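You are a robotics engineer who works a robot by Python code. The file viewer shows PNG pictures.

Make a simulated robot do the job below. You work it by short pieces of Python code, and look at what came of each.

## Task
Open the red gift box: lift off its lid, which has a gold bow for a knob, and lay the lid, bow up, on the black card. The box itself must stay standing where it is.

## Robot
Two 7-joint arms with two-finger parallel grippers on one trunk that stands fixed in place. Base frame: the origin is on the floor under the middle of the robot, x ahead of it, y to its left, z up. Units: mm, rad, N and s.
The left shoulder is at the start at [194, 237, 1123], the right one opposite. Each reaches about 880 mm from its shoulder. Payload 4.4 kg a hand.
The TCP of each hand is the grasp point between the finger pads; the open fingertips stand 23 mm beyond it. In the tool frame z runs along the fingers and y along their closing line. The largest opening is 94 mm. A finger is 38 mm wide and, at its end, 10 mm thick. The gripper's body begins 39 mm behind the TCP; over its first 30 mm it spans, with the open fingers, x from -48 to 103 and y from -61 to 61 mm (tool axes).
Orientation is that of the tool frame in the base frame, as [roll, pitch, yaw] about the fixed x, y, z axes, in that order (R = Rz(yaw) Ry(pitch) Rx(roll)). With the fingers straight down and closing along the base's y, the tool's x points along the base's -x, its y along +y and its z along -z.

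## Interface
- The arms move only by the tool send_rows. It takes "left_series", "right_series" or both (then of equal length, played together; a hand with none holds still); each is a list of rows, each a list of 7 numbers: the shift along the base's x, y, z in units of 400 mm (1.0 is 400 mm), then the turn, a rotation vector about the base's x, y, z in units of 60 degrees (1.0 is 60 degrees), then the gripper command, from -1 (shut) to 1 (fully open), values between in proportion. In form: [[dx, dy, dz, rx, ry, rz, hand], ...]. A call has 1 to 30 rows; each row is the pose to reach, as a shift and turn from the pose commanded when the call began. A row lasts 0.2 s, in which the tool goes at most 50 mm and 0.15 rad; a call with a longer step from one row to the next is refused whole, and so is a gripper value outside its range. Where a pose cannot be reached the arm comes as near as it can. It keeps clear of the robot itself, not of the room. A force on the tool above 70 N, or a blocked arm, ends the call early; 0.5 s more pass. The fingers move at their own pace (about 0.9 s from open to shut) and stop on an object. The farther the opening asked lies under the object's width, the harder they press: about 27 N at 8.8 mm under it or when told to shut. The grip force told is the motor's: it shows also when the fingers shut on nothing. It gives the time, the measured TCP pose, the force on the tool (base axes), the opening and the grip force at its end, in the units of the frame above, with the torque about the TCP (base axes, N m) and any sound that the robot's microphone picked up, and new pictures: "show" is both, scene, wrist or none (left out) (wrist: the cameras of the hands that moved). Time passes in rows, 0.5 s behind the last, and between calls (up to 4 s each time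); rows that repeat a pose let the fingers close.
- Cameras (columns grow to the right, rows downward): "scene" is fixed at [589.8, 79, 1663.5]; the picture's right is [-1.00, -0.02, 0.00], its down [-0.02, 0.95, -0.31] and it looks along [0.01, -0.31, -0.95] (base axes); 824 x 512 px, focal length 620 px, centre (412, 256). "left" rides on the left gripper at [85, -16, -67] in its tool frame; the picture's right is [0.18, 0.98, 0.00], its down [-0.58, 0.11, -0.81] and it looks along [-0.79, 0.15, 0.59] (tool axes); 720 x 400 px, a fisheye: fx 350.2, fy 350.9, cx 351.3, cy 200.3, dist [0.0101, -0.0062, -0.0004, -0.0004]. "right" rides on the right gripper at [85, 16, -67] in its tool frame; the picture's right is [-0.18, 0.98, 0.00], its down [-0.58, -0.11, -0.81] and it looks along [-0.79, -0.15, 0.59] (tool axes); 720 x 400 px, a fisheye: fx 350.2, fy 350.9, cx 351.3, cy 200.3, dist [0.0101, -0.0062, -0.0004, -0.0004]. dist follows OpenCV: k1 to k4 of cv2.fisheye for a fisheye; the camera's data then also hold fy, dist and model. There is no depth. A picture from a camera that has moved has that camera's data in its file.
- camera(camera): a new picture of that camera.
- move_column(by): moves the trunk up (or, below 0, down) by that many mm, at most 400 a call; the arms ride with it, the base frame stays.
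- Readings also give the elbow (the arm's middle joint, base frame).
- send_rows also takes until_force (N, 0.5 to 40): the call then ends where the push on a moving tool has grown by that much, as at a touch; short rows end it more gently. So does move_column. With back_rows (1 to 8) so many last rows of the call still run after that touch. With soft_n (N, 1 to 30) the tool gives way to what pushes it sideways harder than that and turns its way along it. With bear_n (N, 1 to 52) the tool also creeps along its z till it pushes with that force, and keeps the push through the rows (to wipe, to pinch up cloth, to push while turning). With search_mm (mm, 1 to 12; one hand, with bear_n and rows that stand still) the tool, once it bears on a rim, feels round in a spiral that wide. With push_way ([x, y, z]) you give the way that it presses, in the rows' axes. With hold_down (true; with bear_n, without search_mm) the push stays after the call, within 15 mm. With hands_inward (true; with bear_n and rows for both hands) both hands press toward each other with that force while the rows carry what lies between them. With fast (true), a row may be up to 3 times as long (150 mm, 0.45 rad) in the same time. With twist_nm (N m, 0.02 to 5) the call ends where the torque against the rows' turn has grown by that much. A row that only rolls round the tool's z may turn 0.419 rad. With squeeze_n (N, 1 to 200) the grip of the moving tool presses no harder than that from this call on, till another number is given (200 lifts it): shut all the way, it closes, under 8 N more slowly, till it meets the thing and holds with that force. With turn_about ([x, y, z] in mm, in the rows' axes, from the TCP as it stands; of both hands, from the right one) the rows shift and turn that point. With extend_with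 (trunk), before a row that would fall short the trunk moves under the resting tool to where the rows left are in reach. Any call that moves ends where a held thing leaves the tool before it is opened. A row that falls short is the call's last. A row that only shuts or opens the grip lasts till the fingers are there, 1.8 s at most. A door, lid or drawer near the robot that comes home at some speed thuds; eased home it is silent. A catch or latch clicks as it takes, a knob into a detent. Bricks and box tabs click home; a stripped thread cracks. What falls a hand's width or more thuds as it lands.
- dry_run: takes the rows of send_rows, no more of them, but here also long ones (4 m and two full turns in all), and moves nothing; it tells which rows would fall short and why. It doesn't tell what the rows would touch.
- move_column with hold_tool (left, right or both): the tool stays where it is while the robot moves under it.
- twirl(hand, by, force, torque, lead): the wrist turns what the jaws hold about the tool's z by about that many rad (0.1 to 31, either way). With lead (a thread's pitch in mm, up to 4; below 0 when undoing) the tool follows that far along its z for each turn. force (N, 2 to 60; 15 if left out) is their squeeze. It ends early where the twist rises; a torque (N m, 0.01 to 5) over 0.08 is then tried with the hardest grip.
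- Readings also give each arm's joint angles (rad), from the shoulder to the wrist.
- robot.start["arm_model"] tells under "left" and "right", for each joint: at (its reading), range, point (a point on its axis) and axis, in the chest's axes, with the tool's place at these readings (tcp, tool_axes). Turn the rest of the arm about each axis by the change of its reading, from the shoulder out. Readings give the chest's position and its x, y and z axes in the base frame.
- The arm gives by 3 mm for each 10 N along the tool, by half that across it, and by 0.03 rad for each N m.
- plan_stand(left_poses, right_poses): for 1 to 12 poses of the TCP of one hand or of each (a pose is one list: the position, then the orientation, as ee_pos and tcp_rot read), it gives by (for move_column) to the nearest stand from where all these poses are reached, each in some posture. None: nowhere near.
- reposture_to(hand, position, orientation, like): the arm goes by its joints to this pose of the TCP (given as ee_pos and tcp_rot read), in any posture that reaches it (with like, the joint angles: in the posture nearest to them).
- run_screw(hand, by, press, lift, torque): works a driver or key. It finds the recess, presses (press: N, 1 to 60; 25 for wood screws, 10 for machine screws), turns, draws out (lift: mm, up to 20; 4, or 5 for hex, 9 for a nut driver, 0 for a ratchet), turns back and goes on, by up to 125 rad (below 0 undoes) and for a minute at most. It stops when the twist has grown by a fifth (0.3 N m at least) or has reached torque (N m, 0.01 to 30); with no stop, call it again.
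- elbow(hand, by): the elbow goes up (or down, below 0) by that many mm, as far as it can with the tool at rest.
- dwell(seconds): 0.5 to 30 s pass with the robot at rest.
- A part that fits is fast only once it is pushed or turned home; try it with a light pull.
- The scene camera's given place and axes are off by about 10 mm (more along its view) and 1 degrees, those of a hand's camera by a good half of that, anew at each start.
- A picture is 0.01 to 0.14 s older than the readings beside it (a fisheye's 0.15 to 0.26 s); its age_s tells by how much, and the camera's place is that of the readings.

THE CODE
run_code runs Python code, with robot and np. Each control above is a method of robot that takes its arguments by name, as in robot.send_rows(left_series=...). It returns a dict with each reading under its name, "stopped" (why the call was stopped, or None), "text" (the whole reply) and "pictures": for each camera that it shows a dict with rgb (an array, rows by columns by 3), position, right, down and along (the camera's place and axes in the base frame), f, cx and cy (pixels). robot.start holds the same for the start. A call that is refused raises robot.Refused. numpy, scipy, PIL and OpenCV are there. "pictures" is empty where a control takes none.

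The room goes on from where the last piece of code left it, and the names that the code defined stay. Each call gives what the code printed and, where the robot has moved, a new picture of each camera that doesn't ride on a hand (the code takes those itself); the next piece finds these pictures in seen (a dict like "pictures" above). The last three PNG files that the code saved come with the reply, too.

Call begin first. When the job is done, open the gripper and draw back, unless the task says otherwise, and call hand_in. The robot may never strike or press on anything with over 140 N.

Request:
begin()

```text
The code runs in /workdir/runs/start0.
time: 0.0
left_ee_pos: [449.8, 91.4, 1088.2]
left_tcp_rot: [-3.141, -0.001, -3.141]
left_force: [1.5, 0.1, -0.1]
left_moment: [-0.01, 0.01, 0.03]
left_gripper_width: 93.9
left_finger_force: 0.0
left_joint angles: [1.838, 0.962, -0.771, 2.398, 1.922, -1.874, 1.901]
left_elbow: [526.5, 408.5, 1137.0]
right_ee_pos: [527.4, -334.0, 1090.1]
right_tcp_rot: [3.14, -0.002, 3.141]
right_force: [-0.1, 0.1, -0.7]
right_moment: [0.01, -0.02, -0.03]
right_gripper_width: 94.2
right_finger_force: 0.0
right_joint angles: [1.196, 1.703, -0.337, 2.22, -1.236, 1.763, -2.185]
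right_elbow: [307.0, -590.5, 1174.4]
trunk travel left (down, up): [-125.0, 263.0]
chest position: [145.2, 0.8, 1116.7]
chest axes: [[0.8958, -0.0002, -0.4445], [0.0002, 1.0, 0.0], [0.4445, -0.0001, 0.8958]]
at 0 s; pictures: scene
```

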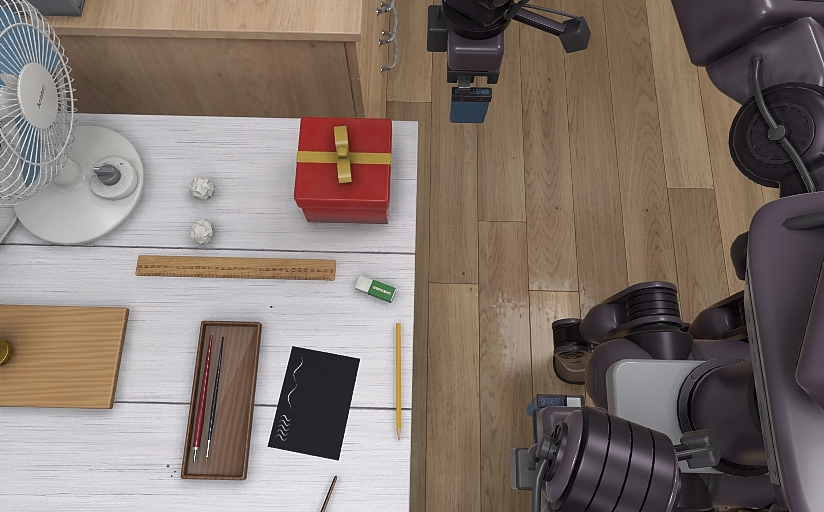

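```python
from PIL import Image
import cv2
print({k:v for k,v in robot.start.items() if k not in ('pictures','text')})
P={}
for c in ['scene','left','right']:
    r=robot.camera(camera=c)
    p=r['pictures'][c]; P[c]=p
    print(c,{k:v for k,v in p.items() if k!='rgb'})
Image.fromarray(P['left']['rgb']).save('l.png')
Image.fromarray(P['right']['rgb']).save('r.png')
im=Image.fromarray(P['scene']['rgb']).crop((250,90,450,250)).resize((1000,800),Image.LANCZOS); im.save('s.png')
```

```text
{'stopped': None, 'time': 0.0, 'left_ee_pos': [449.8, 91.4, 1088.2], 'left_tcp_rot': [-3.141, -0.001, -3.141], 'left_force': [1.5, 0.1, -0.1], 'left_moment': [-0.01, 0.01, 0.03], 'left_gripper_width': 93.9, 'left_finger_force': 0.0, 'left_joint angles': [1.838, 0.962, -0.771, 2.398, 1.922, -1.874, 1.901], 'left_elbow': [526.5, 408.5, 1137.0], 'right_ee_pos': [527.4, -334.0, 1090.1], 'right_tcp_rot': [3.14, -0.002, 3.141], 'right_force': [-0.1, 0.1, -0.7], 'right_moment': [0.01, -0.02, -0.03], 'right_gripper_width': 94.2, 'right_finger_force': 0.0, 'right_joint angles': [1.196, 1.703, -0.337, 2.22, -1.236, 1.763, -2.185], 'right_elbow': [307.0, -590.5, 1174.4], 'trunk travel left (down, up)': [-125.0, 263.0], 'chest position': [145.2, 0.8, 1116.7], 'chest axes': [[0.8958, -0.0002, -0.4445], [0.0002, 1.0, 0.0], [0.4445, -0.0001, 0.8958]], 'arm_model': {'left': {'at': [1.83731, 0.96133, -0.77144, 2.39843, 1.92108, -1.87361, 1.89979], 'range': [[-1.15192, 2.96706], [-0.40143, 2.56563], [-2.56563, 2.56563], [0.03491, 2.51327], [-2.86234, 2.86234], [-2.00713, 2.00713], [-3.00197, 3.00197]], 'point': [[20.0, 170.8, 0.0], [41.1, 236.6, 26.4], [126.6, 295.6, 69.1], [333.2, 409.1, 187.9], [309.6, 302.7, 224.5], [213.5, 90.4, 255.1], [237.9, 90.4, 205.8]], 'axis': [[0.0, -0.9553, -0.2955], [-0.2633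, -0.2851, 0.9216], [-0.7614, -0.5253, -0.38], [0.6083, -0.3761, -0.6989], [0.4089, 0.9033, -0.1301], [-0.8477, 0.3232, -0.4207], [-0.4445, 0.0001, 0.8958]], 'slides': [False, False, False, False, False, False, False], 'tcp': [285.5, 90.4, 110.0], 'tool_axes': [[-0.8958, 0.0, -0.4445], [0.0001, 1.0, -0.0001], [0.4445, -0.0001, -0.8958]]}, 'right': {'at': [1.19625, 1.70379, -0.3365, 2.22023, -1.23657, 1.76261, -2.18602], 'range': [[-1.15192, 2.96706], [-0.40143, 2.56563], [-2.56563, 2.56563], [0.03491, 2.51327], [-2.86234, 2.86234], [-2.00713, 2.00713], [-3.00197, 3.00197]], 'point': [[20.0, -170.8, 0.0], [40.3, -240.7, 13.2], [57.7, -348.5, 39.4], [118.8, -591.3, 123.1], [181.9, -521.7, 189.4], [281.3, -333.4, 289.0], [305.7, -333.4, 239.7]], 'axis': [[0.0, -0.9553, 0.2955], [-0.3659, -0.275, -0.8891], [0.1547, -0.96, 0.2333], [-0.7454, 0.0415, 0.6653], [0.4228, 0.8011, 0.4237], [-0.7314, 0.5777, -0.3624], [0.4447, 0.0011, -0.8957]], 'slides': [False, False, False, False, False, False, False], 'tcp': [353.3, -333.2, 143.9], 'tool_axes': [[-0.8957, 0.0008, -0.4447], [0.0002, 1.0, 0.0013], [0.4447, 0.0011, -0.8957]]}}}
scene {'position': array([ 589.8,   79. , 1663.5]), 'right': array([-0.9998, -0.0175,  0.    ]), 'down': array([-0.0167,  0.9505, -0.3103]), 'along': array([ 0.0054, -0.3103, -0.9506]), 'f': 620.0, 'cx': 412.0, 'cy': 256.0, 'age_s': 0.051}
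left {'position': array([ 365.7,   74.1, 1155.1]), 'right': array([-0.1839,  0.983 , -0.0026]), 'down': array([0.5812, 0.1108, 0.8062]), 'along': array([ 0.7927,  0.1468, -0.5916]), 'f': 350.2, 'cx': 351.3, 'cy': 200.3, 'fy': 350.9, 'dist': array([ 0.0101, -0.0062, -0.0004, -0.0004]), 'model': 'fisheye', 'age_s': 0.217}
right {'position': array([ 442.7, -316.8, 1156.1]), 'right': array([1.834e-01, 9.830e-01, 9.000e-04]), 'down': array([ 0.5813, -0.1093,  0.8064]), 'along': array([ 0.7927, -0.1473, -0.5915]), 'f': 350.2, 'cx': 351.3, 'cy': 200.3, 'fy': 350.9, 'dist': array([ 0.0101, -0.0062, -0.0004, -0.0004]), 'model': 'fisheye', 'age_s': 0.224}
at 0 s; pictures: l.png, r.png, s.png
```

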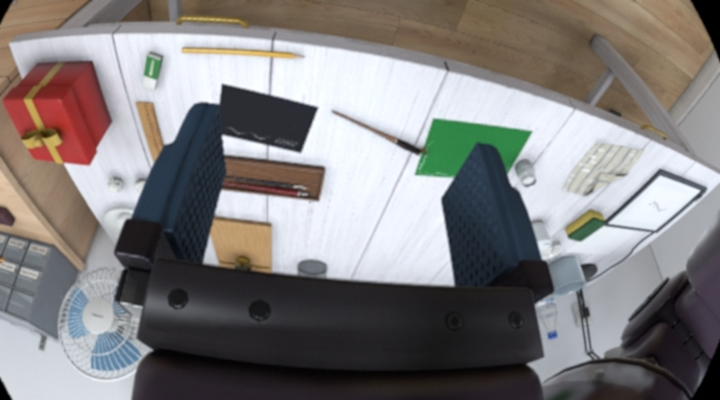

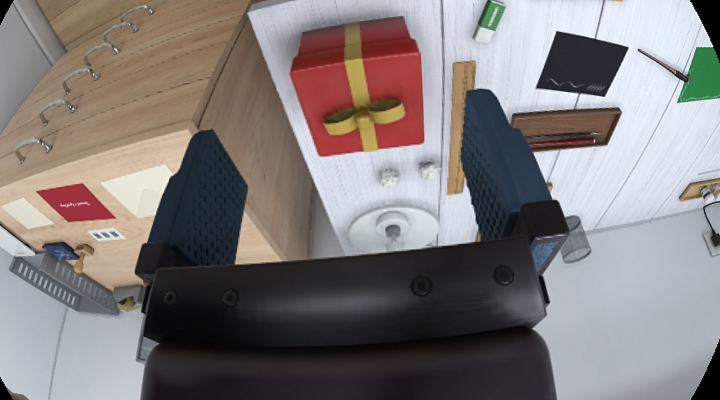

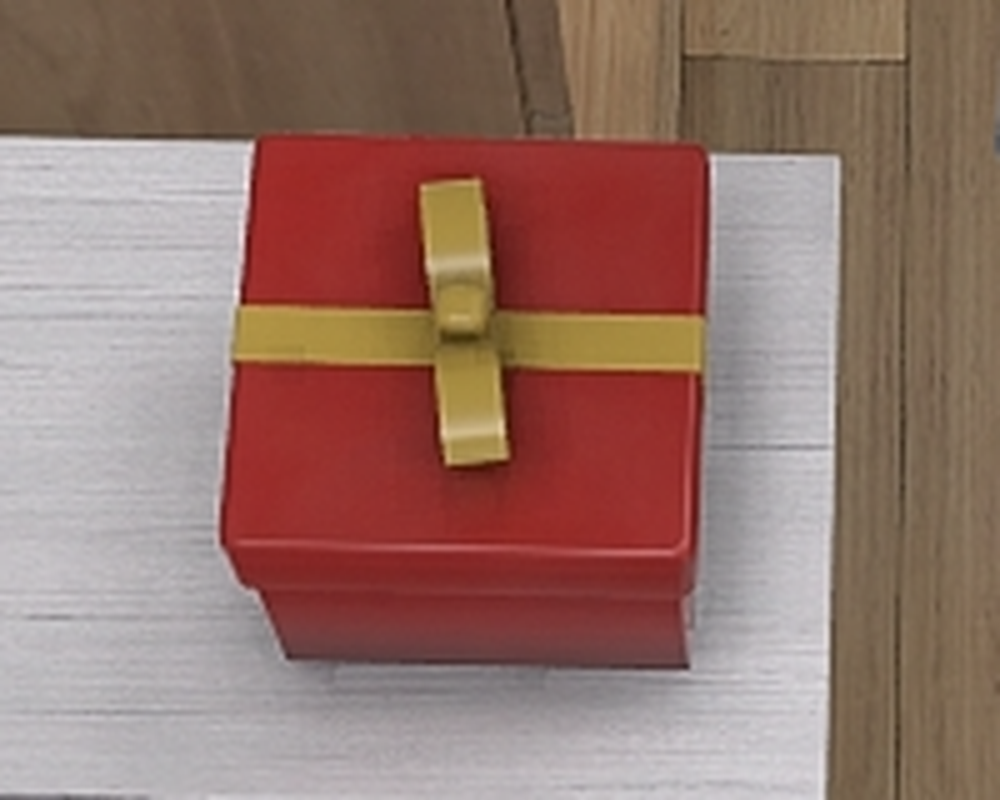

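```python
def ray(p,u,v):
    if p.get('model')=='fisheye':
        K=np.array([[p['f'],0,p['cx']],[0,p['fy'],p['cy']],[0,0,1.]])
        x=(u-p['cx'])/p['f']; y=(v-p['cy'])/p['fy']
        td=np.hypot(x,y); t=td; k=p['dist']
        for _ in range(20):
            t=td/(1+k[0]*t**2+k[1]*t**4+k[2]*t**6+k[3]*t**8)
        s=np.sin(t)/max(td,1e-9)
        d=np.array([x*s,y*s,np.cos(t)])
    else:
        d=np.array([(u-p['cx'])/p['f'],(v-p['cy'])/p['f'],1.])
    d=d[0]*np.array(p['right'])+d[1]*np.array(p['down'])+d[2]*np.array(p['along'])
    return np.array(p['position'],float),d/np.linalg.norm(d)
def proj(p,X):
    d=np.array(X,float)-p['position']
    x,y,z=d@p['right'],d@p['down'],d@p['along']
    if p.get('model')=='fisheye':
        r=np.hypot(x,y); t=np.arctan2(r,z); k=p['dist']
        td=t*(1+k[0]*t**2+k[1]*t**4+k[2]*t**6+k[3]*t**8)
        return np.array([p['cx']+p['f']*td*x/r,p['cy']+p['fy']*td*y/r])
    return np.array([p['cx']+p['f']*x/z,p['cy']+p['f']*y/z])
def tri(*obs):
    A=np.zeros((3,3));b=np.zeros(3);rs=[]
    for p,u,v in obs:
        o,d=ray(p,u,v);M=np.eye(3)-np.outer(d,d);A+=M;b+=M@o;rs.append((o,M))
    X=np.linalg.solve(A,b)
    return X.round(1),[round(float(np.linalg.norm(M@(X-o))),1) for o,M in rs]
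def onz(p,u,v,z):
    o,d=ray(p,u,v);return (o+d*(z-o[2])/d[2]).round(1)
def crop(p,box,s,name):
    im=Image.fromarray(p['rgb']).crop(box); im=im.resize((im.width*s,im.height*s),Image.LANCZOS); im.save(name)
S,L,R=P['scene'],P['left'],P['right']
print('knot',tri((S,342.5,151),(R,362,117),(L,38,138)))
print('lid near +y',tri((S,388,200),(R,420,52)))
print('lid near -y',tri((S,391.5,119.5),(R,291,70)))
print('lid far +y',tri((S,294.5,198),(R,424,144)))
print('lid far -y',tri((S,301,117.5),(R,319,156)))
print('card',tri((S,360,358.5),(R,556,31),(L,222,85)))
print('card',tri((S,340,459.5),(R,629,46),(L,318,107)))
print('card',tri((S,268,446.5),(R,606,96),(L,302,151)))
print('card',tri((S,292,347),(R,537,88)))
print('table corner',tri((S,418,121),(R,248,10),(L,11,42)))
crop(R,(270,0,470,180),5,'r.png');crop(L,(0,30,160,190),5,'l.png')
```

```text
knot (array([ 698.4, -349.2,  852.7]), [4.0, 2.9, 3.0])
lid near +y (array([ 632.2, -278.5,  833.1]), [1.9, 1.9])
lid near -y (array([ 631.1, -415.4,  829.5]), [3.6, 3.6])
lid far +y (array([ 768.1, -279.7,  833.9]), [2.5, 2.5])
lid far -y (array([ 769.8, -418.2,  828.8]), [4.7, 4.7])
card (array([673.3, -63.7, 734.3]), [3.8, 4.9, 6.5])
card (array([695.2,  82.1, 734.2]), [3.0, 5.4, 7.2])
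card (array([798.7,  66.5, 732.8]), [2.0, 4.2, 5.6])
card (array([775.4, -79.1, 727.5]), [1.3, 1.3])
table corner (array([ 589.5, -472.5,  731.5]), [4.7, 5.2, 4.2])
at 0 s; pictures: r.png, l.png
```

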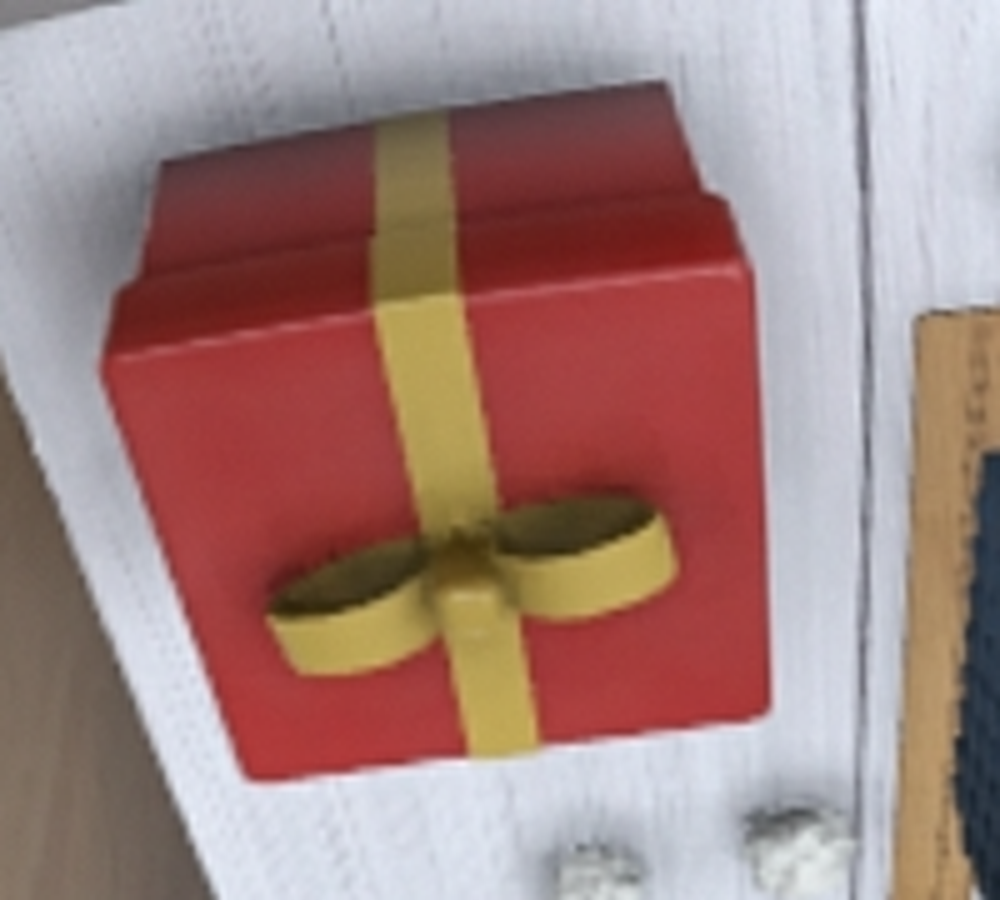

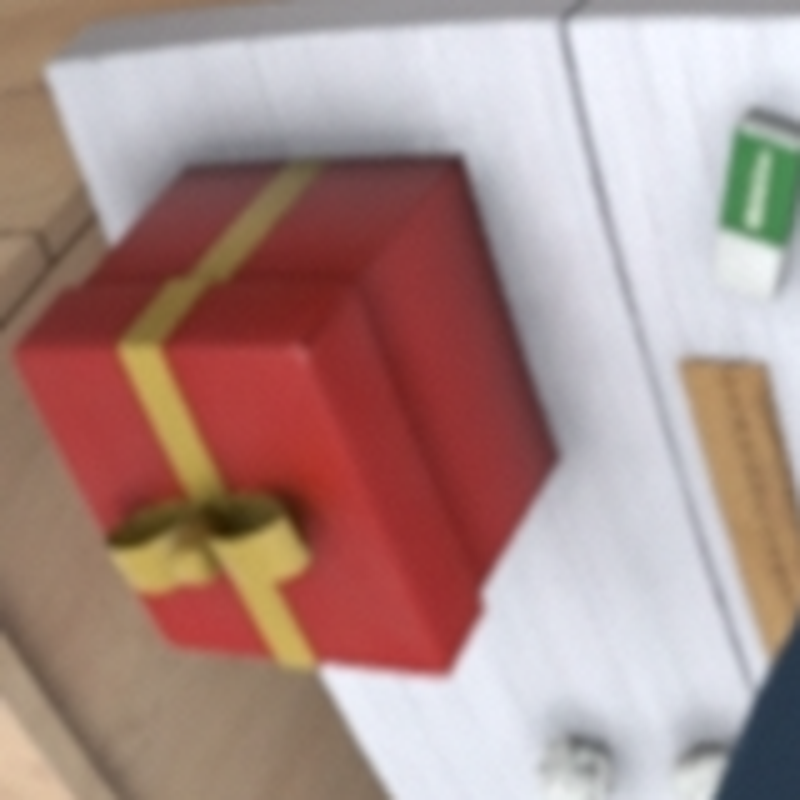

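```python
from scipy.spatial.transform import Rotation as Ro
for z in (850,):
    a=[onz(S,250+u/5,90+v/5,z) for u,v in [(420,185),(481,179),(447,465),(509,459)]]
    b=[onz(R,270+u/5,v/5,z) for u,v in [(295,668),(270,612),(678,565),(660,510)]]
    print(a,b)
    for q in (a,b):
        d=(q[2]+q[3]-q[0]-q[1])/2; print(d,np.degrees(np.arctan2(d[1],d[0])))
print('tray',[onz(S,u,v,750) for u,v in [(262,322),(248,479)]])
print('pencil',[onz(S,u,v,735) for u,v in [(398,323),(399,440)]],'brush',onz(S,336,476,735),'eraser',onz(S,376,289,740))
print('cabinet corner',tri((S,361,33),(R,193,123)))
def pose(x,y,z,turn): return [x,y,z,np.pi,0,np.pi+np.radians(turn)]
for t in (-97,83):
    r=robot.plan_stand(right_poses=[pose(699,-348,855,t),pose(699,-348,980,t),pose(736,1,940,t-8),pose(736,1,780,t-8)])
    print(t,r['text'])
    r=robot.dry_run(right_series=[[(699-527.4)/400,(-348+334)/400,(980-1090)/400,0,0,t/60,1],[(699-527.4)/400,(-348+334)/400,(855-1090)/400,0,0,t/60,1],[(699-527.4)/400,(-348+334)/400,(940-1090)/400,0,0,t/60,1],[(736-527.4)/400,(1+334)/400,(940-1090)/400,0,0,(t-8)/60,1],[(736-527.4)/400,(1+334)/400,(780-1090)/400,0,0,(t-8)/60,1]])
    print(r['text'])
```

```text
[array([ 713.4, -385.4,  850. ]), array([ 695.5, -387.8,  850. ]), array([ 700.5, -294.9,  850. ]), array([ 682.8, -297.1,  850. ])] [array([ 716.9, -394.5,  850. ]), array([ 698.5, -396.2,  850. ]), array([ 701. , -302.4,  850. ]), array([ 684.6, -305.1,  850. ])]
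[-12.8  90.6   0. ] 98.04154635123605
[-14.9  91.6   0. ] 99.23902712076783
tray [array([ 817.8, -111.3,  750. ]), array([816.7, 110.1, 750. ])]
pencil [array([ 614.5, -116.5,  735. ]), array([608.9,  54.2, 735. ])] brush [696.6 104.5 735. ] eraser [ 649.5 -168.   740. ]
cabinet corner (array([ 684.1, -576.6,  818.7]), [0.3, 0.3])
-97 by: -100.0
every row is in reach
83 by: -100.0
right hand would fall short: row 1, 2, 3, 4, 5 (row 1: joint 7 at its end (1 is at the shoulder); short by 102.0 mm and 0.716 rad; another posture of the arm reaches the last pose; with extend_with the robot looks for a place from which the rows are in reach)
at 0 s; pictures: scene
```

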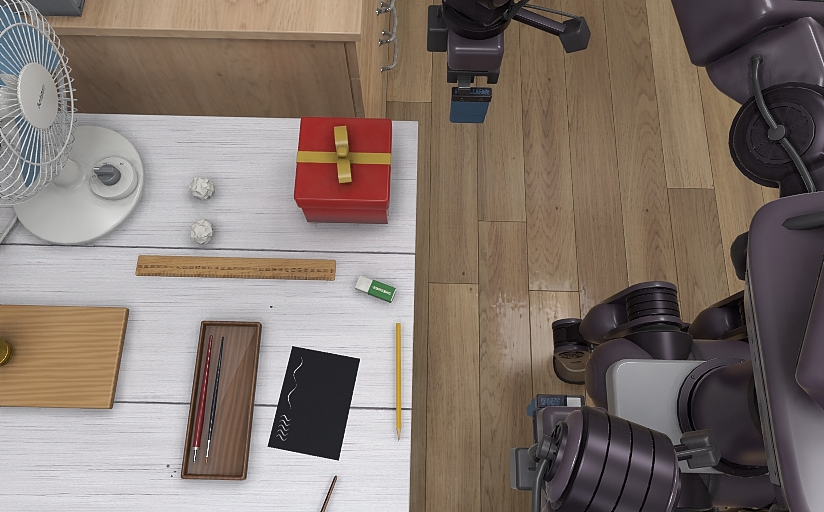

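```python
state=dict(robot.start)
def Rm(rpy): return Ro.from_euler('xyz',rpy)
def down(turn): return Ro.from_euler('xyz',[np.pi,0,np.pi+np.radians(turn)])
def brief(r,h='right'):
    print('stop:',r['stopped'],'| pos',r[h+'_ee_pos'],'rot',r[h+'_tcp_rot'],'F',r[h+'_force'],'M',r[h+'_moment'],'w',r[h+'_gripper_width'],'gf',r[h+'_finger_force'], '| sound',r.get('sound'))
def rows_to(h,pos,rot,g,step=35,rs=0.12,hold=0):
    p0=np.array(state[h+'_ee_pos']); d=np.array(pos,float)-p0
    rv=np.zeros(3) if rot is None else (rot*Rm(state[h+'_tcp_rot']).inv()).as_rotvec()
    n=int(max(1,np.ceil(np.linalg.norm(d)/step),np.ceil(np.linalg.norm(rv)/rs)))
    rows=[list(d*i/n/400)+list(rv*i/n/(np.pi/3))+[g] for i in range(1,n+1)]
    return rows+[rows[-1]]*hold
def send(h,rows,**kw):
    r=robot.send_rows(**{h+'_series':[[float(x) for x in q] for q in rows]},**kw)
    state.update({k:v for k,v in r.items() if k!='pictures'}); brief(r,h); return r
def go(h,pos,rot,g,step=35,rs=0.12,hold=0,**kw):
    return send(h,rows_to(h,pos,rot,g,step,rs,hold),**kw)
def cam(c,name=None):
    p=robot.camera(camera=c)['pictures'][c]
    if name: Image.fromarray(p['rgb']).save(name)
    return p
rows=rows_to('left',[450,230,1088],None,1)
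print(robot.dry_run(left_series=rows)['text'])
send('left',rows)
r=go('right',[699,-348,1000],down(-81.5),1)
print(r['text'])
R1=cam('right','r.png')
```

```text
every row is in reach
stop: None | pos [450.9, 230.0, 1088.6] rot [-3.139, -0.002, 3.14] F [0.6, -1.5, -0.9] M [-0.01, 0.03, -0.04] w 93.9 gf 0.0 | sound None
stop: None | pos [699.9, -346.6, 1002.1] rot [-3.14, 0.001, 1.718] F [-0.3, 0.9, 0.2] M [0.03, -0.03, 0.0] w 94.2 gf 0.1 | sound None
time: 4.2
left_ee_pos: [450.7, 228.5, 1089.4]
left_tcp_rot: [-3.141, -0.001, -3.141]
left_force: [1.0, -0.2, 0.4]
left_moment: [0.05, -0.02, 0.01]
left_gripper_width: 93.9
left_finger_force: 0.1
left_joint angles: [1.67, 1.559, -0.668, 2.499, 2.03, -1.723, 1.426]
left_elbow: [371.1, 561.2, 1190.1]
right_ee_pos: [699.9, -346.6, 1002.1]
right_tcp_rot: [-3.14, 0.001, 1.718]
right_force: [-0.3, 0.9, 0.2]
right_moment: [0.03, -0.03, 0.0]
right_gripper_width: 94.2
right_finger_force: 0.1
right_joint angles: [1.421, 1.326, -0.696, 1.703, -1.613, 1.78, -1.03]
right_elbow: [421.8, -538.0, 1095.1]
right joints allow a turn about the tool's z of: [4.014, -1.92]
trunk travel left (down, up): [-125.0, 263.0]
chest position: [145.4, 0.8, 1116.2]
chest axes: [[0.8951, 0.0, -0.446], [0.0, 1.0, 0.0], [0.446, 0.0, 0.8951]]
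at 4 s; pictures: scene, r.png
```

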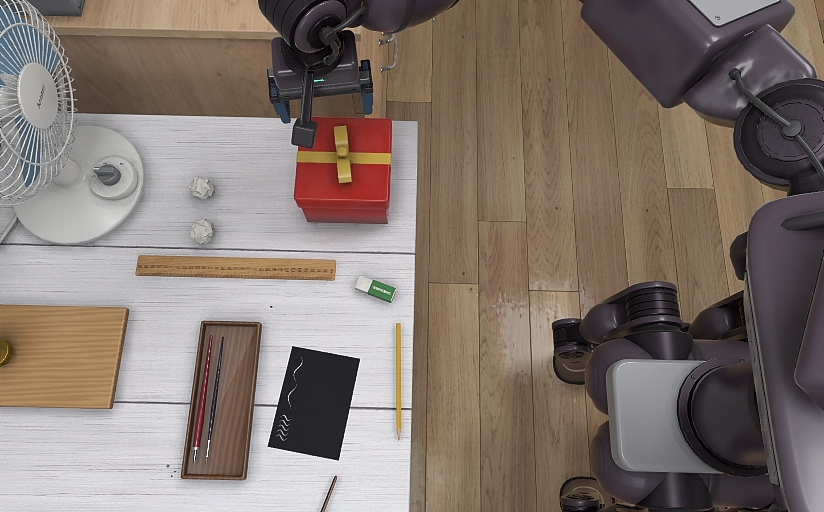

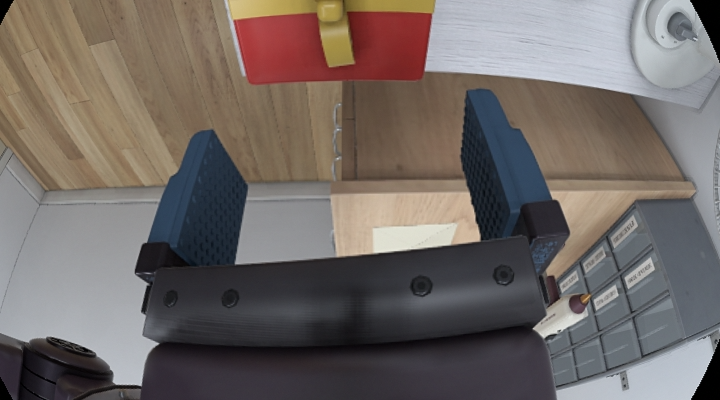

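```python
r=go('right',[699,-290,930],down(-81.5),1,hold=2)
R2=cam('right'); crop(R2,(200,0,500,220),4,'a.png')
r=go('right',[699,-348,915],down(-81.5),1,hold=2)
R3=cam('right','r.png'); crop(R3,(200,0,500,220),4,'b.png')
```

```text
stop: None | pos [698.3, -291.0, 929.9] rot [-3.14, 0.004, 1.723] F [-0.1, -0.2, 0.1] M [-0.02, 0.01, -0.01] w 94.2 gf 0.0 | sound None
stop: None | pos [699.6, -348.8, 914.0] rot [3.139, 0.0, 1.715] F [0.0, -1.0, -0.1] M [0.01, 0.0, 0.01] w 94.2 gf 0.0 | sound None
at 6 s; pictures: scene, a.png, r.png, b.png
```

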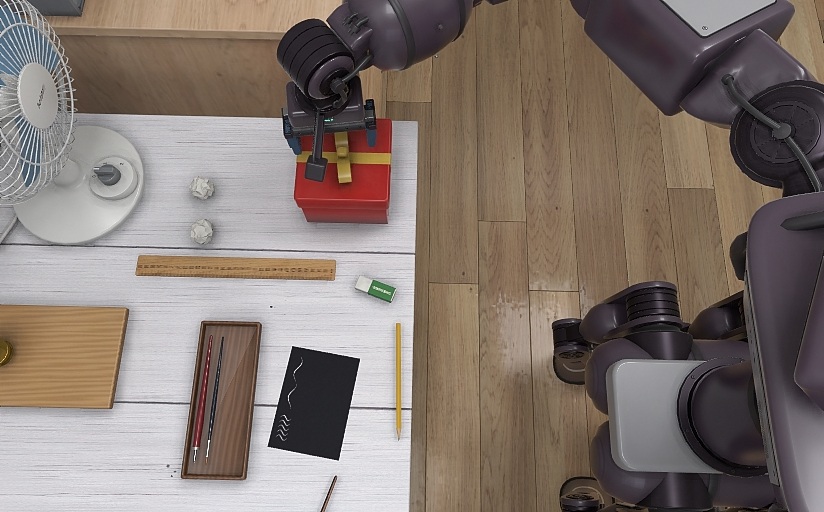

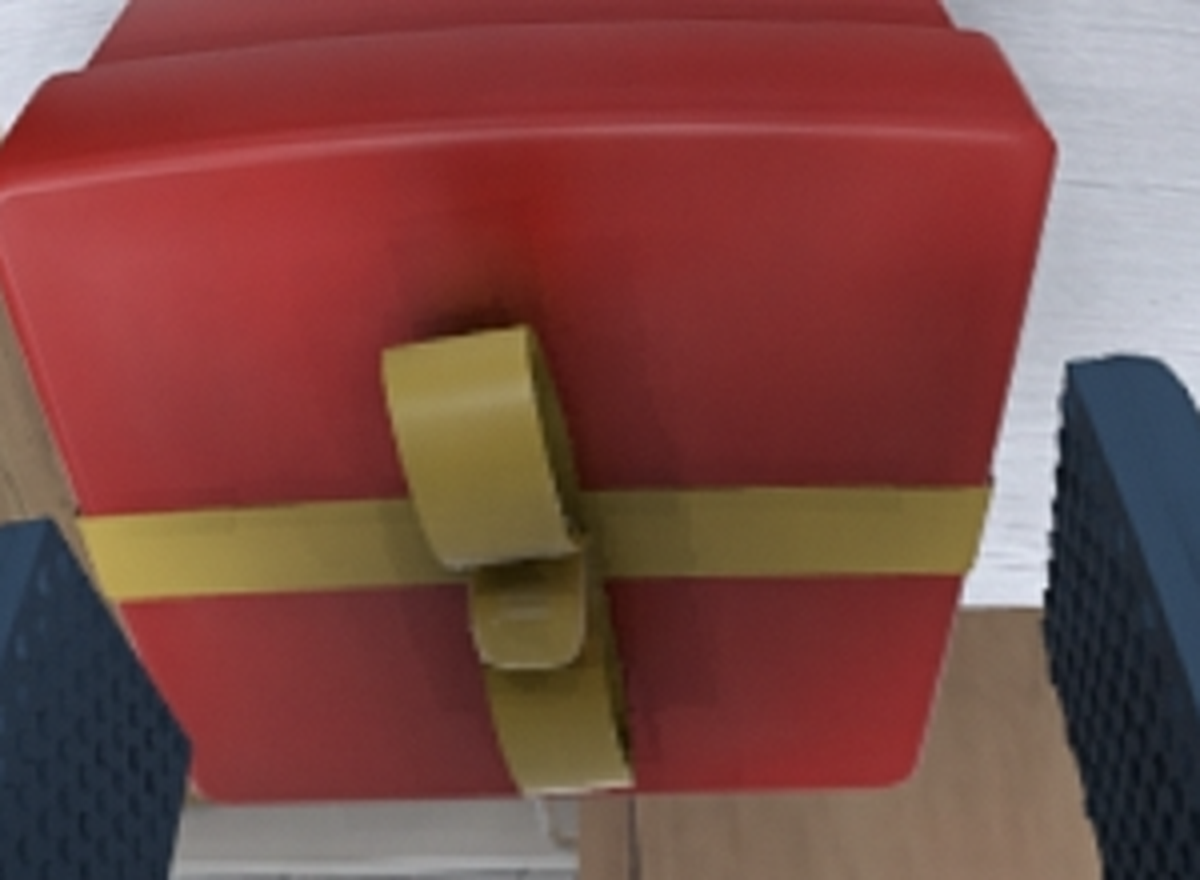

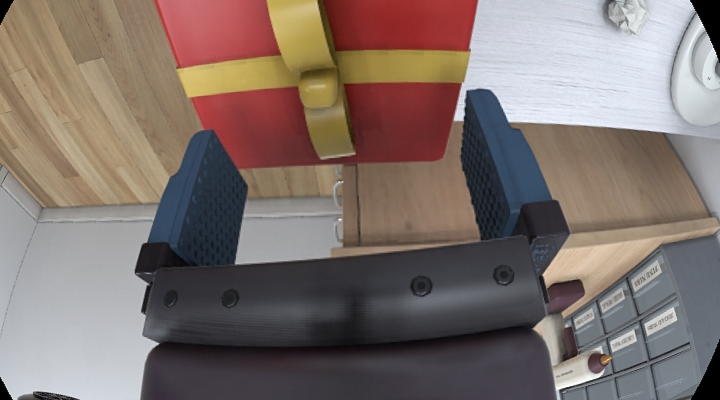

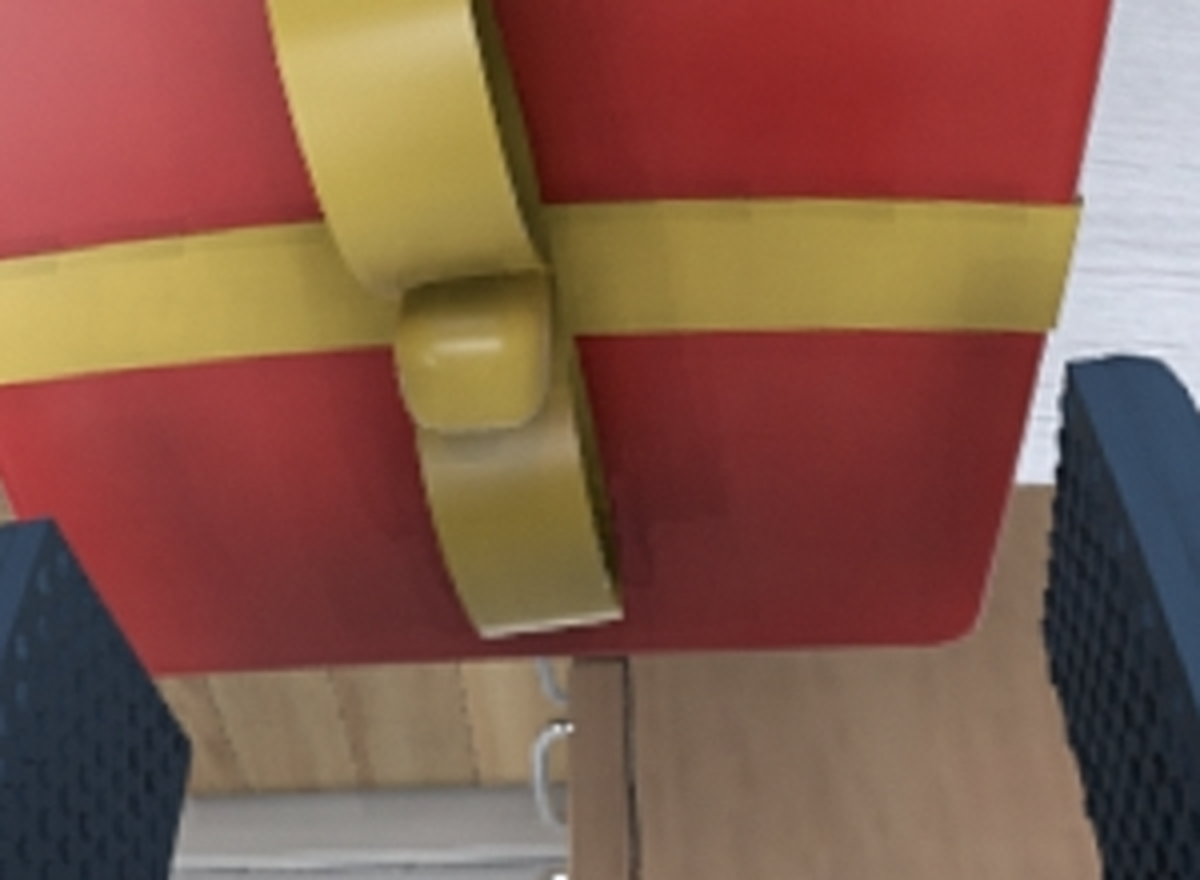

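```python
c2=lambda u,v:(R2,200+u/4-.4,v/4-.4); c3=lambda u,v:(R3,200+u/4-.4,v/4-.4)
print('ribbon far +y',tri(c2(992,484),c3(1083,200)))
print('ribbon far -y',tri(c2(972,571),c3(1056,327)))
print('ribbon near +y',tri(c2(76,517),(R3,176,69)))
print('corner far -y',tri(c2(912,780),c3(968,638),(R1,423,78),(R,319,156)))
print('knot top',tri(c2(530,640),c3(478,385),(R1,330,12)))
print('knot top w R',tri(c2(530,640),c3(478,385),(R1,330,12),(R,363,123)))
print('loop end',tri(c2(632,785),c3(622,616),(R1,354,63)),tri(c2(525,795),c3(483,637),(R1,329,67)))
for z in (828,831,834):
    q=[onz(*c2(u,v),z) for u,v in [(5,195),(1050,140),(912,780),(205,797)]]
    print(z,q,np.mean(q,0))
# fingertips
Rt=Rm(state['right_tcp_rot']).as_matrix(); T=np.array(state['right_ee_pos'])
for sy in (-47,47):
    for sx in (-19,-10,10,19):
        print(sx,sy,proj(R3,T+Rt@np.array([sx,sy,23])).round(1))
print('tcp axis',[proj(R3,T+Rt@np.array([0,0,d])).round(1) for d in (0,23,50,55,60)])
```

```text
ribbon far +y (array([ 753.1, -338. ,  842.8]), [1.5, 1.5])
ribbon far -y (array([ 752.7, -355.6,  843.2]), [1.4, 1.4])
ribbon near +y (array([ 610.9, -343.8,  836. ]), [0.4, 0.4])
corner far -y (array([ 752.7, -414.1,  842.2]), [3.8, 1.5, 1.6, 5.9])
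knot top (array([ 686.4, -347.3,  864.1]), [2.1, 1.3, 1.2])
knot top w R (array([ 687.6, -346.4,  867.9]), [3.9, 0.6, 1.2, 5.0])
loop end (array([ 699.7, -388.8,  858.4]), [2.1, 1.2, 1.1]) (array([ 682. , -391.6,  858.2]), [2.2, 1.2, 1.4])
828 [array([ 613.5, -289.5,  828. ]), array([ 755.4, -288.4,  828. ]), array([ 753.8, -428.8,  828. ]), array([ 608.4, -430.1,  828. ])] [ 682.775 -359.2    828.   ]
831 [array([ 615., -288.,  831.]), array([ 754.4, -286.9,  831. ]), array([ 752.8, -424.8,  831. ]), array([ 610. , -426.1,  831. ])] [ 683.05 -356.45  831.  ]
834 [array([ 616.6, -286.5,  834. ]), array([ 753.4, -285.4,  834. ]), array([ 751.8, -420.8,  834. ]), array([ 611.7, -422. ,  834. ])] [ 683.375 -353.675  834.   ]
-19 -47 [249.8 187.7]
-10 -47 [241.2 174.4]
10 -47 [219.9 140.4]
19 -47 [209.3 123. ]
-19 47 [475.3 161.1]
-10 47 [477.2 145.1]
10 47 [481.5 103.6]
19 47 [483.3  81.9]
tcp axis [array([348.6, 191.1]), array([349.1, 140.1]), array([349.5,  95. ]), array([349.6,  88. ]), array([349.6,  81.4])]
at 6 s; pictures: none, as the robot has not moved
```

```python
from scipy.optimize import least_squares
cs=lambda u,v:(250+u/5-.4,90+v/5-.4); cr=lambda u,v:(270+u/5-.4,v/5-.4); cl=lambda u,v:(u/5-.4,30+v/5-.4); cc=lambda u,v:(200+u/4-.4,v/4-.4)
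views={'S':(S,'s'),'R':(R,'r'),'R1':(R1,'r'),'R2':(R2,'r'),'R3':(R3,'r'),'L':(L,'l')}
pts={
'rib_far+':{'S':cs(233,360),'R':cr(540,748),'R2':cc(992,484),'R3':cc(1083,200),'L':cl(318,665)},
'rib_far-':{'S':cs(239,306),'R':cr(472,757),'R2':cc(972,571),'R3':cc(1056,327),'L':cl(283,665)},
'rib_near+':{'S':cs(704,372),'R':cr(463,293),'R2':cc(76,517),'R3':(176,69),'L':cl(158,345)},
'rib_near-':{'S':cs(706,317),'R':cr(374,305),'R2':cc(118,601),'R3':(188,97),'R1':(233,19),'L':cl(120,347)},
'knot':{'S':cs(462,303),'R':cr(472,618),'R2':cc(530,640),'R3':cc(478,385),'R1':(330,12)},
'c_far-':{'S':cs(258,138),'R':cr(248,778),'R2':cc(912,780),'R3':cc(968,638),'R1':(422,78)},
'c_far+':{'S':cs(224,540),'R':cr(768,712),'R2':cc(1050,140),'L':cl(450,672)},
'c_near+':{'S':cs(688,550),'R':cr(742,268),'R2':cc(5,195),'L':cl(303,352)},
'c_near-':{'S':cs(706,149),'R':cr(106,362),'R2':cc(205,797),'R1':(249,82),'L':cl(20,350)},
'ball':{'S':(201.5,187.5),'R':(389,177),'R3':(627,14),'L':(115,184)},
'card0':{'S':(360,358.5),'R':(556,31),'L':(222,85)},
'card1':{'S':(340,459.5),'R':(629,46),'L':(318,107)},
'card2':{'S':(268,446.5),'R':(606,96),'L':(302,151)},
'card3':{'S':(292,347),'R':(537,88)},
'tcorner':{'S':(418,121),'L':cl(48,68)},
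'cab':{'S':(361,33),'R':(193,123),'R1':(332,193),'R3':(333,256)},
}
def adj(p,e):
    # e: shift (cam axes), rotation (cam axes)
    M=np.array([p['right'],p['down'],p['along']]).T
    U,_,Vt=np.linalg.svd(M);M=U@Vt
    M2=M@Ro.from_rotvec(e[3:]).as_matrix()
    q=dict(p);q['position']=p['position']+M@e[:3];q['right'],q['down'],q['along']=M2.T
    return q
def fit(extra=None):
    names=list(pts)
    X0=np.array([tri(*[(views[v][0],*uv) for v,uv in pts[n].items()])[0] for n in names])
    def res(x):
        E={'s':x[:6],'r':x[6:12],'l':x[12:18]};X=dict(zip(names,x[18:].reshape(-1,3)))
        V={k:adj(p,E[c]) for k,(p,c) in views.items()}
        o=[]
        for n in names:
            for v,uv in pts[n].items(): o+=list((proj(V[v],X[n])-uv)/(1.0))
        o+=list(E['s']/[6,6,10,.012,.012,.012])+list(E['r']/[4,4,4,.008,.008,.008])+list(E['l']/[4,4,4,.008,.008,.008])
        if extra: o+=extra(V,X,E)
        return np.array(o)
    s=least_squares(res,np.r_[np.zeros(18),X0.ravel()],loss='soft_l1',x_scale='jac')
    E={'s':s.x[:6],'r':s.x[6:12],'l':s.x[12:18]};X=dict(zip(names,s.x[18:].reshape(-1,3)))
    for k in E: print(k,E[k][:3].round(1),np.degrees(E[k][3:]).round(2))
    for n in names: print(n,X[n].round(1),{v:round(float(np.linalg.norm(proj(adj(views[v][0],E[views[v][1]]),X[n])-uv)),1) for v,uv in pts[n].items()})
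    return E,X
E,X=fit()
q=adj(R3,E['r'])
for sy in (-47,47):
    for sx in (-15,15):
        print(sx,sy,proj(q,T+Rt@np.array([sx,sy,23])).round(1))
```

```text
s [ 1.  -1.6 -1.4] [ 0.13  0.47 -0.85]
r [ 3.1 -2.3 -9.6] [-0.51  0.81 -0.29]
l [-2.1 -4.  -3.1] [ 0.73  0.19 -0.62]
rib_far+ [ 759.9 -331.4  845.2] {'S': 0.1, 'R': 0.6, 'R2': 2.4, 'R3': 1.5, 'L': 1.2}
rib_far- [ 759.7 -349.   846.2] {'S': 0.2, 'R': 0.6, 'R2': 2.2, 'R3': 1.2, 'L': 0.7}
rib_near+ [ 621.5 -331.8  848.2] {'S': 0.5, 'R': 0.3, 'R2': 1.7, 'R3': 1.5, 'L': 0.0}
rib_near- [ 622.3 -349.8  848.1] {'S': 0.5, 'R': 0.7, 'R2': 0.3, 'R3': 1.1, 'R1': 3.5, 'L': 0.1}
knot [ 692.3 -340.5  868.3] {'S': 0.7, 'R': 0.3, 'R2': 3.6, 'R3': 1.1, 'R1': 1.5}
c_far- [ 759.1 -408.1  843.5] {'S': 0.9, 'R': 1.0, 'R2': 1.6, 'R3': 0.6, 'R1': 1.2}
c_far+ [ 756.5 -273.7  845.2] {'S': 0.8, 'R': 0.7, 'R2': 0.1, 'L': 0.6}
c_near+ [ 625.4 -275.8  845.5] {'S': 0.7, 'R': 1.4, 'R2': 0.8, 'L': 0.7}
c_near- [ 623.9 -404.8  847.3] {'S': 0.4, 'R': 2.5, 'R2': 1.1, 'R1': 1.0, 'L': 0.8}
ball [ 924.1 -325.8  757.3] {'S': 0.8, 'R': 1.0, 'R3': 0.6, 'L': 0.3}
card0 [658.9 -62.5 746.9] {'S': 0.5, 'R': 0.6, 'L': 1.4}
card1 [678.5  80.2 747.4] {'S': 0.1, 'R': 0.8, 'L': 0.9}
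card2 [780.6  66.2 745.1] {'S': 0.7, 'R': 1.0, 'L': 1.2}
card3 [759.7 -76.1 747.1] {'S': 0.2, 'R': 0.2}
tcorner [ 582.6 -461.7  750.3] {'S': 0.3, 'L': 0.4}
cab [ 680.1 -571.7  826.3] {'S': 1.4, 'R': 3.6, 'R1': 4.0, 'R3': 1.5}
-15 -47 [240.9 184.7]
15 -47 [211.1 137.9]
-15 47 [456.6 160.2]
15 47 [460.9 103.2]
at 6 s; pictures: none, as the robot has not moved
```

```python
r=go('right',[691,-341,905],down(-81.5),0.0,hold=5)
R4=cam('right','r.png'); crop(R4,(200,0,500,220),4,'b.png')
L1=cam('left')
T=np.array(state['right_ee_pos']);Rt=Rm(state['right_tcp_rot']).as_matrix()
q=adj(R4,E['r'])
print('knot pred',proj(q,X['knot']))
print('axis',[proj(q,T+Rt@np.array([0,0,d])).round(1) for d in (0,23,37,60)])
```

```text
stop: None | pos [690.8, -340.3, 906.3] rot [3.14, 0.001, 1.725] F [-0.2, 0.2, 0.8] M [0.0, -0.02, 0.03] w 47.0 gf 0.0 | sound None
knot pred [340.3499009  122.62438794]
axis [array([334.7, 197.2]), array([336.1, 148.5]), array([336.9, 124. ]), array([338.1,  90.7])]
at 8 s; pictures: scene, r.png, b.png
```

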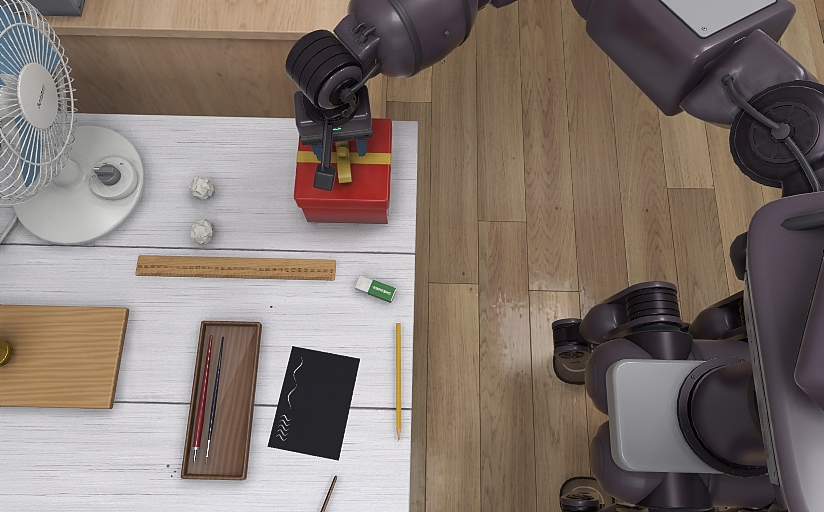

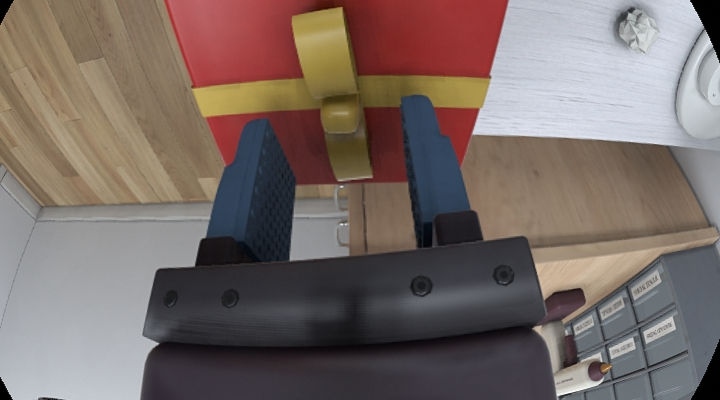

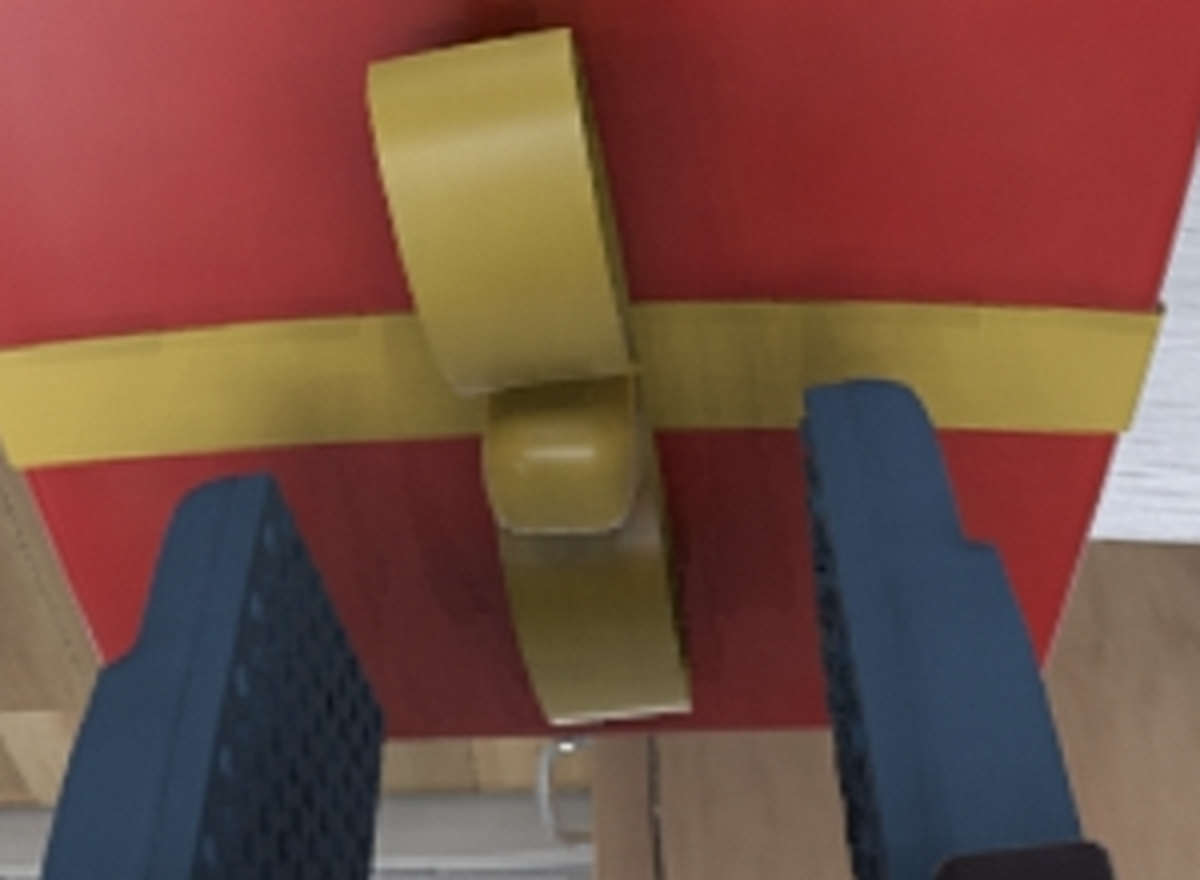

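```python
r=go('right',[691.3,-340.6,880],down(-81.5),0.0,step=5,until_force=3)
if r['stopped'] is None:
    r=go('right',[691.3,-340.6,856],down(-81.5),0.0,step=1.5,until_force=2.5)
print(r['text'])
R5=cam('right','r.png'); crop(R5,(200,30,500,250),4,'b.png')
```

```text
stop: None | pos [690.4, -339.8, 879.2] rot [3.139, 0.0, 1.716] F [1.0, -0.4, 1.1] M [0.01, 0.0, 0.0] w 47.0 gf 0.0 | sound None
stop: stopped in row 7 (right hand): the force on the tool changed by as much as was asked; the commanded pose now lies on the row's line, as far along as the tool got | pos [691.0, -341.0, 872.7] rot [-3.139, 0.001, 1.716] F [0.0, -0.2, 0.7] M [0.03, -0.02, 0.0] w 46.7 gf 0.0 | sound None
time: 11.3
left_ee_pos: [450.3, 230.1, 1089.0]
left_tcp_rot: [-3.141, -0.001, -3.141]
left_force: [0.2, 0.3, -0.5]
left_moment: [-0.01, -0.03, 0.02]
left_gripper_width: 93.9
left_finger_force: 0.0
left_joint angles: [1.67, 1.559, -0.668, 2.499, 2.028, -1.721, 1.424]
left_elbow: [371.7, 560.1, 1184.8]
right_ee_pos: [691.0, -341.0, 872.7]
right_tcp_rot: [-3.139, 0.001, 1.716]
right_force: [0.0, -0.2, 0.7]
right_moment: [0.03, -0.02, 0.0]
right_gripper_width: 46.7
right_finger_force: 0.0
right_joint angles: [1.237, 1.265, -0.77, 1.717, -1.754, 1.571, -1.019]
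right_elbow: [408.0, -535.5, 1044.5]
right joints allow a turn about the tool's z of: [4.189, -1.92]
trunk travel left (down, up): [-125.0, 264.0]
chest position: [145.4, -0.1, 1116.8]
chest axes: [[0.8949, 0.0, -0.4463], [0.0, 1.0, 0.0], [0.4463, 0.0, 0.8949]]
stopped in row 7 (right hand): the force on the tool changed by as much as was asked; the commanded pose now lies on the row's line, as far along as the tool got
at 11 s; pictures: scene, r.png, b.png
```

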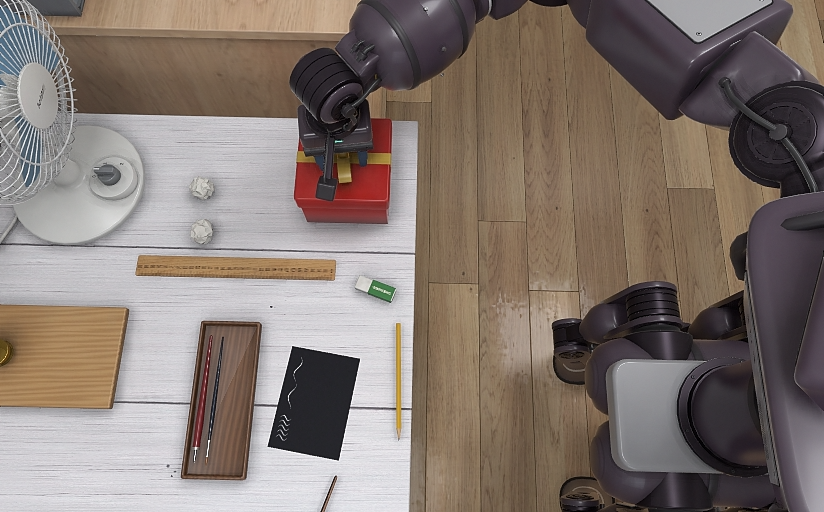

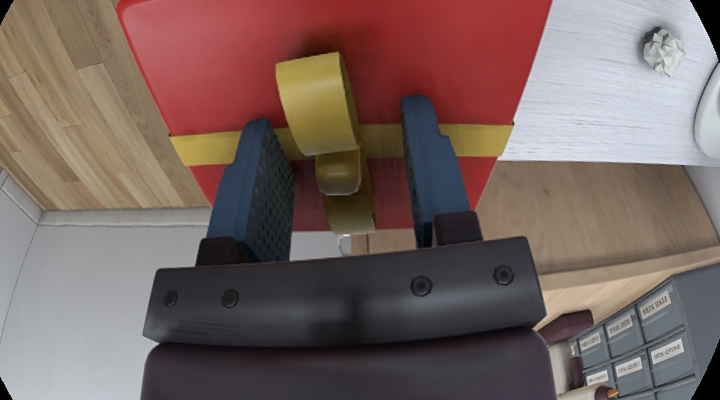

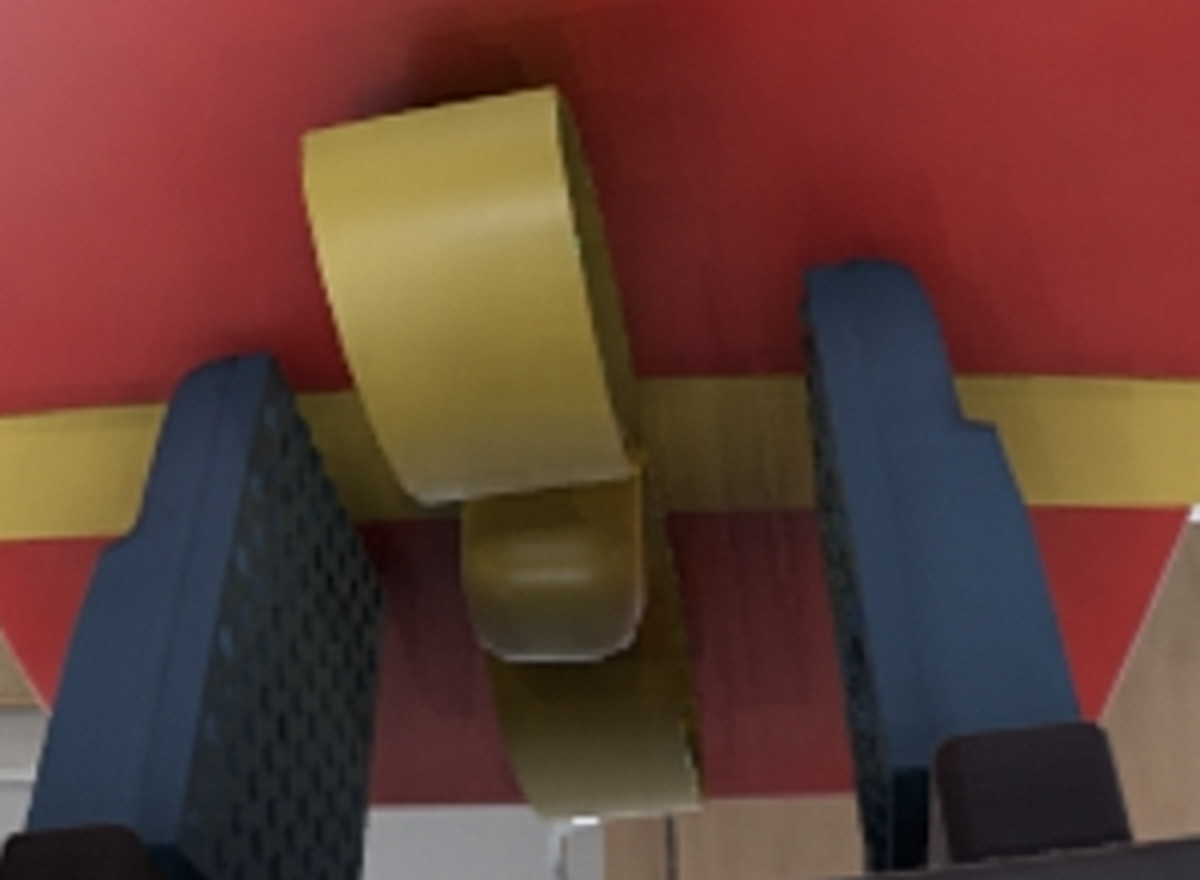

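```python
r=send('right',[[0.3/400,0,1/400,0,0,0,0.0]]*2)
r=robot.dwell(seconds=1.0); F0=np.array(r['right_force']); print('F0',F0)
r=send('right',[[0,0,0,0,0,0,-0.3]]*2+[[0,0,0,0,0,0,-1]]*6,squeeze_n=18)
R6=cam('right','r.png'); crop(R6,(200,30,500,250),4,'b.png')
```

```text
stop: None | pos [693.1, -339.8, 874.1] rot [-3.137, 0.001, 1.716] F [0.1, 0.0, 0.1] M [-0.04, 0.01, -0.03] w 46.9 gf 0.0 | sound None
F0 [-0.7 -0.9 -0.9]
stop: None | pos [693.1, -339.8, 874.2] rot [-3.137, 0.001, 1.716] F [-0.2, 0.4, 0.9] M [-0.01, -0.05, 0.02] w 17.5 gf 15.9 | sound None
at 16 s; pictures: scene, r.png, b.png
```

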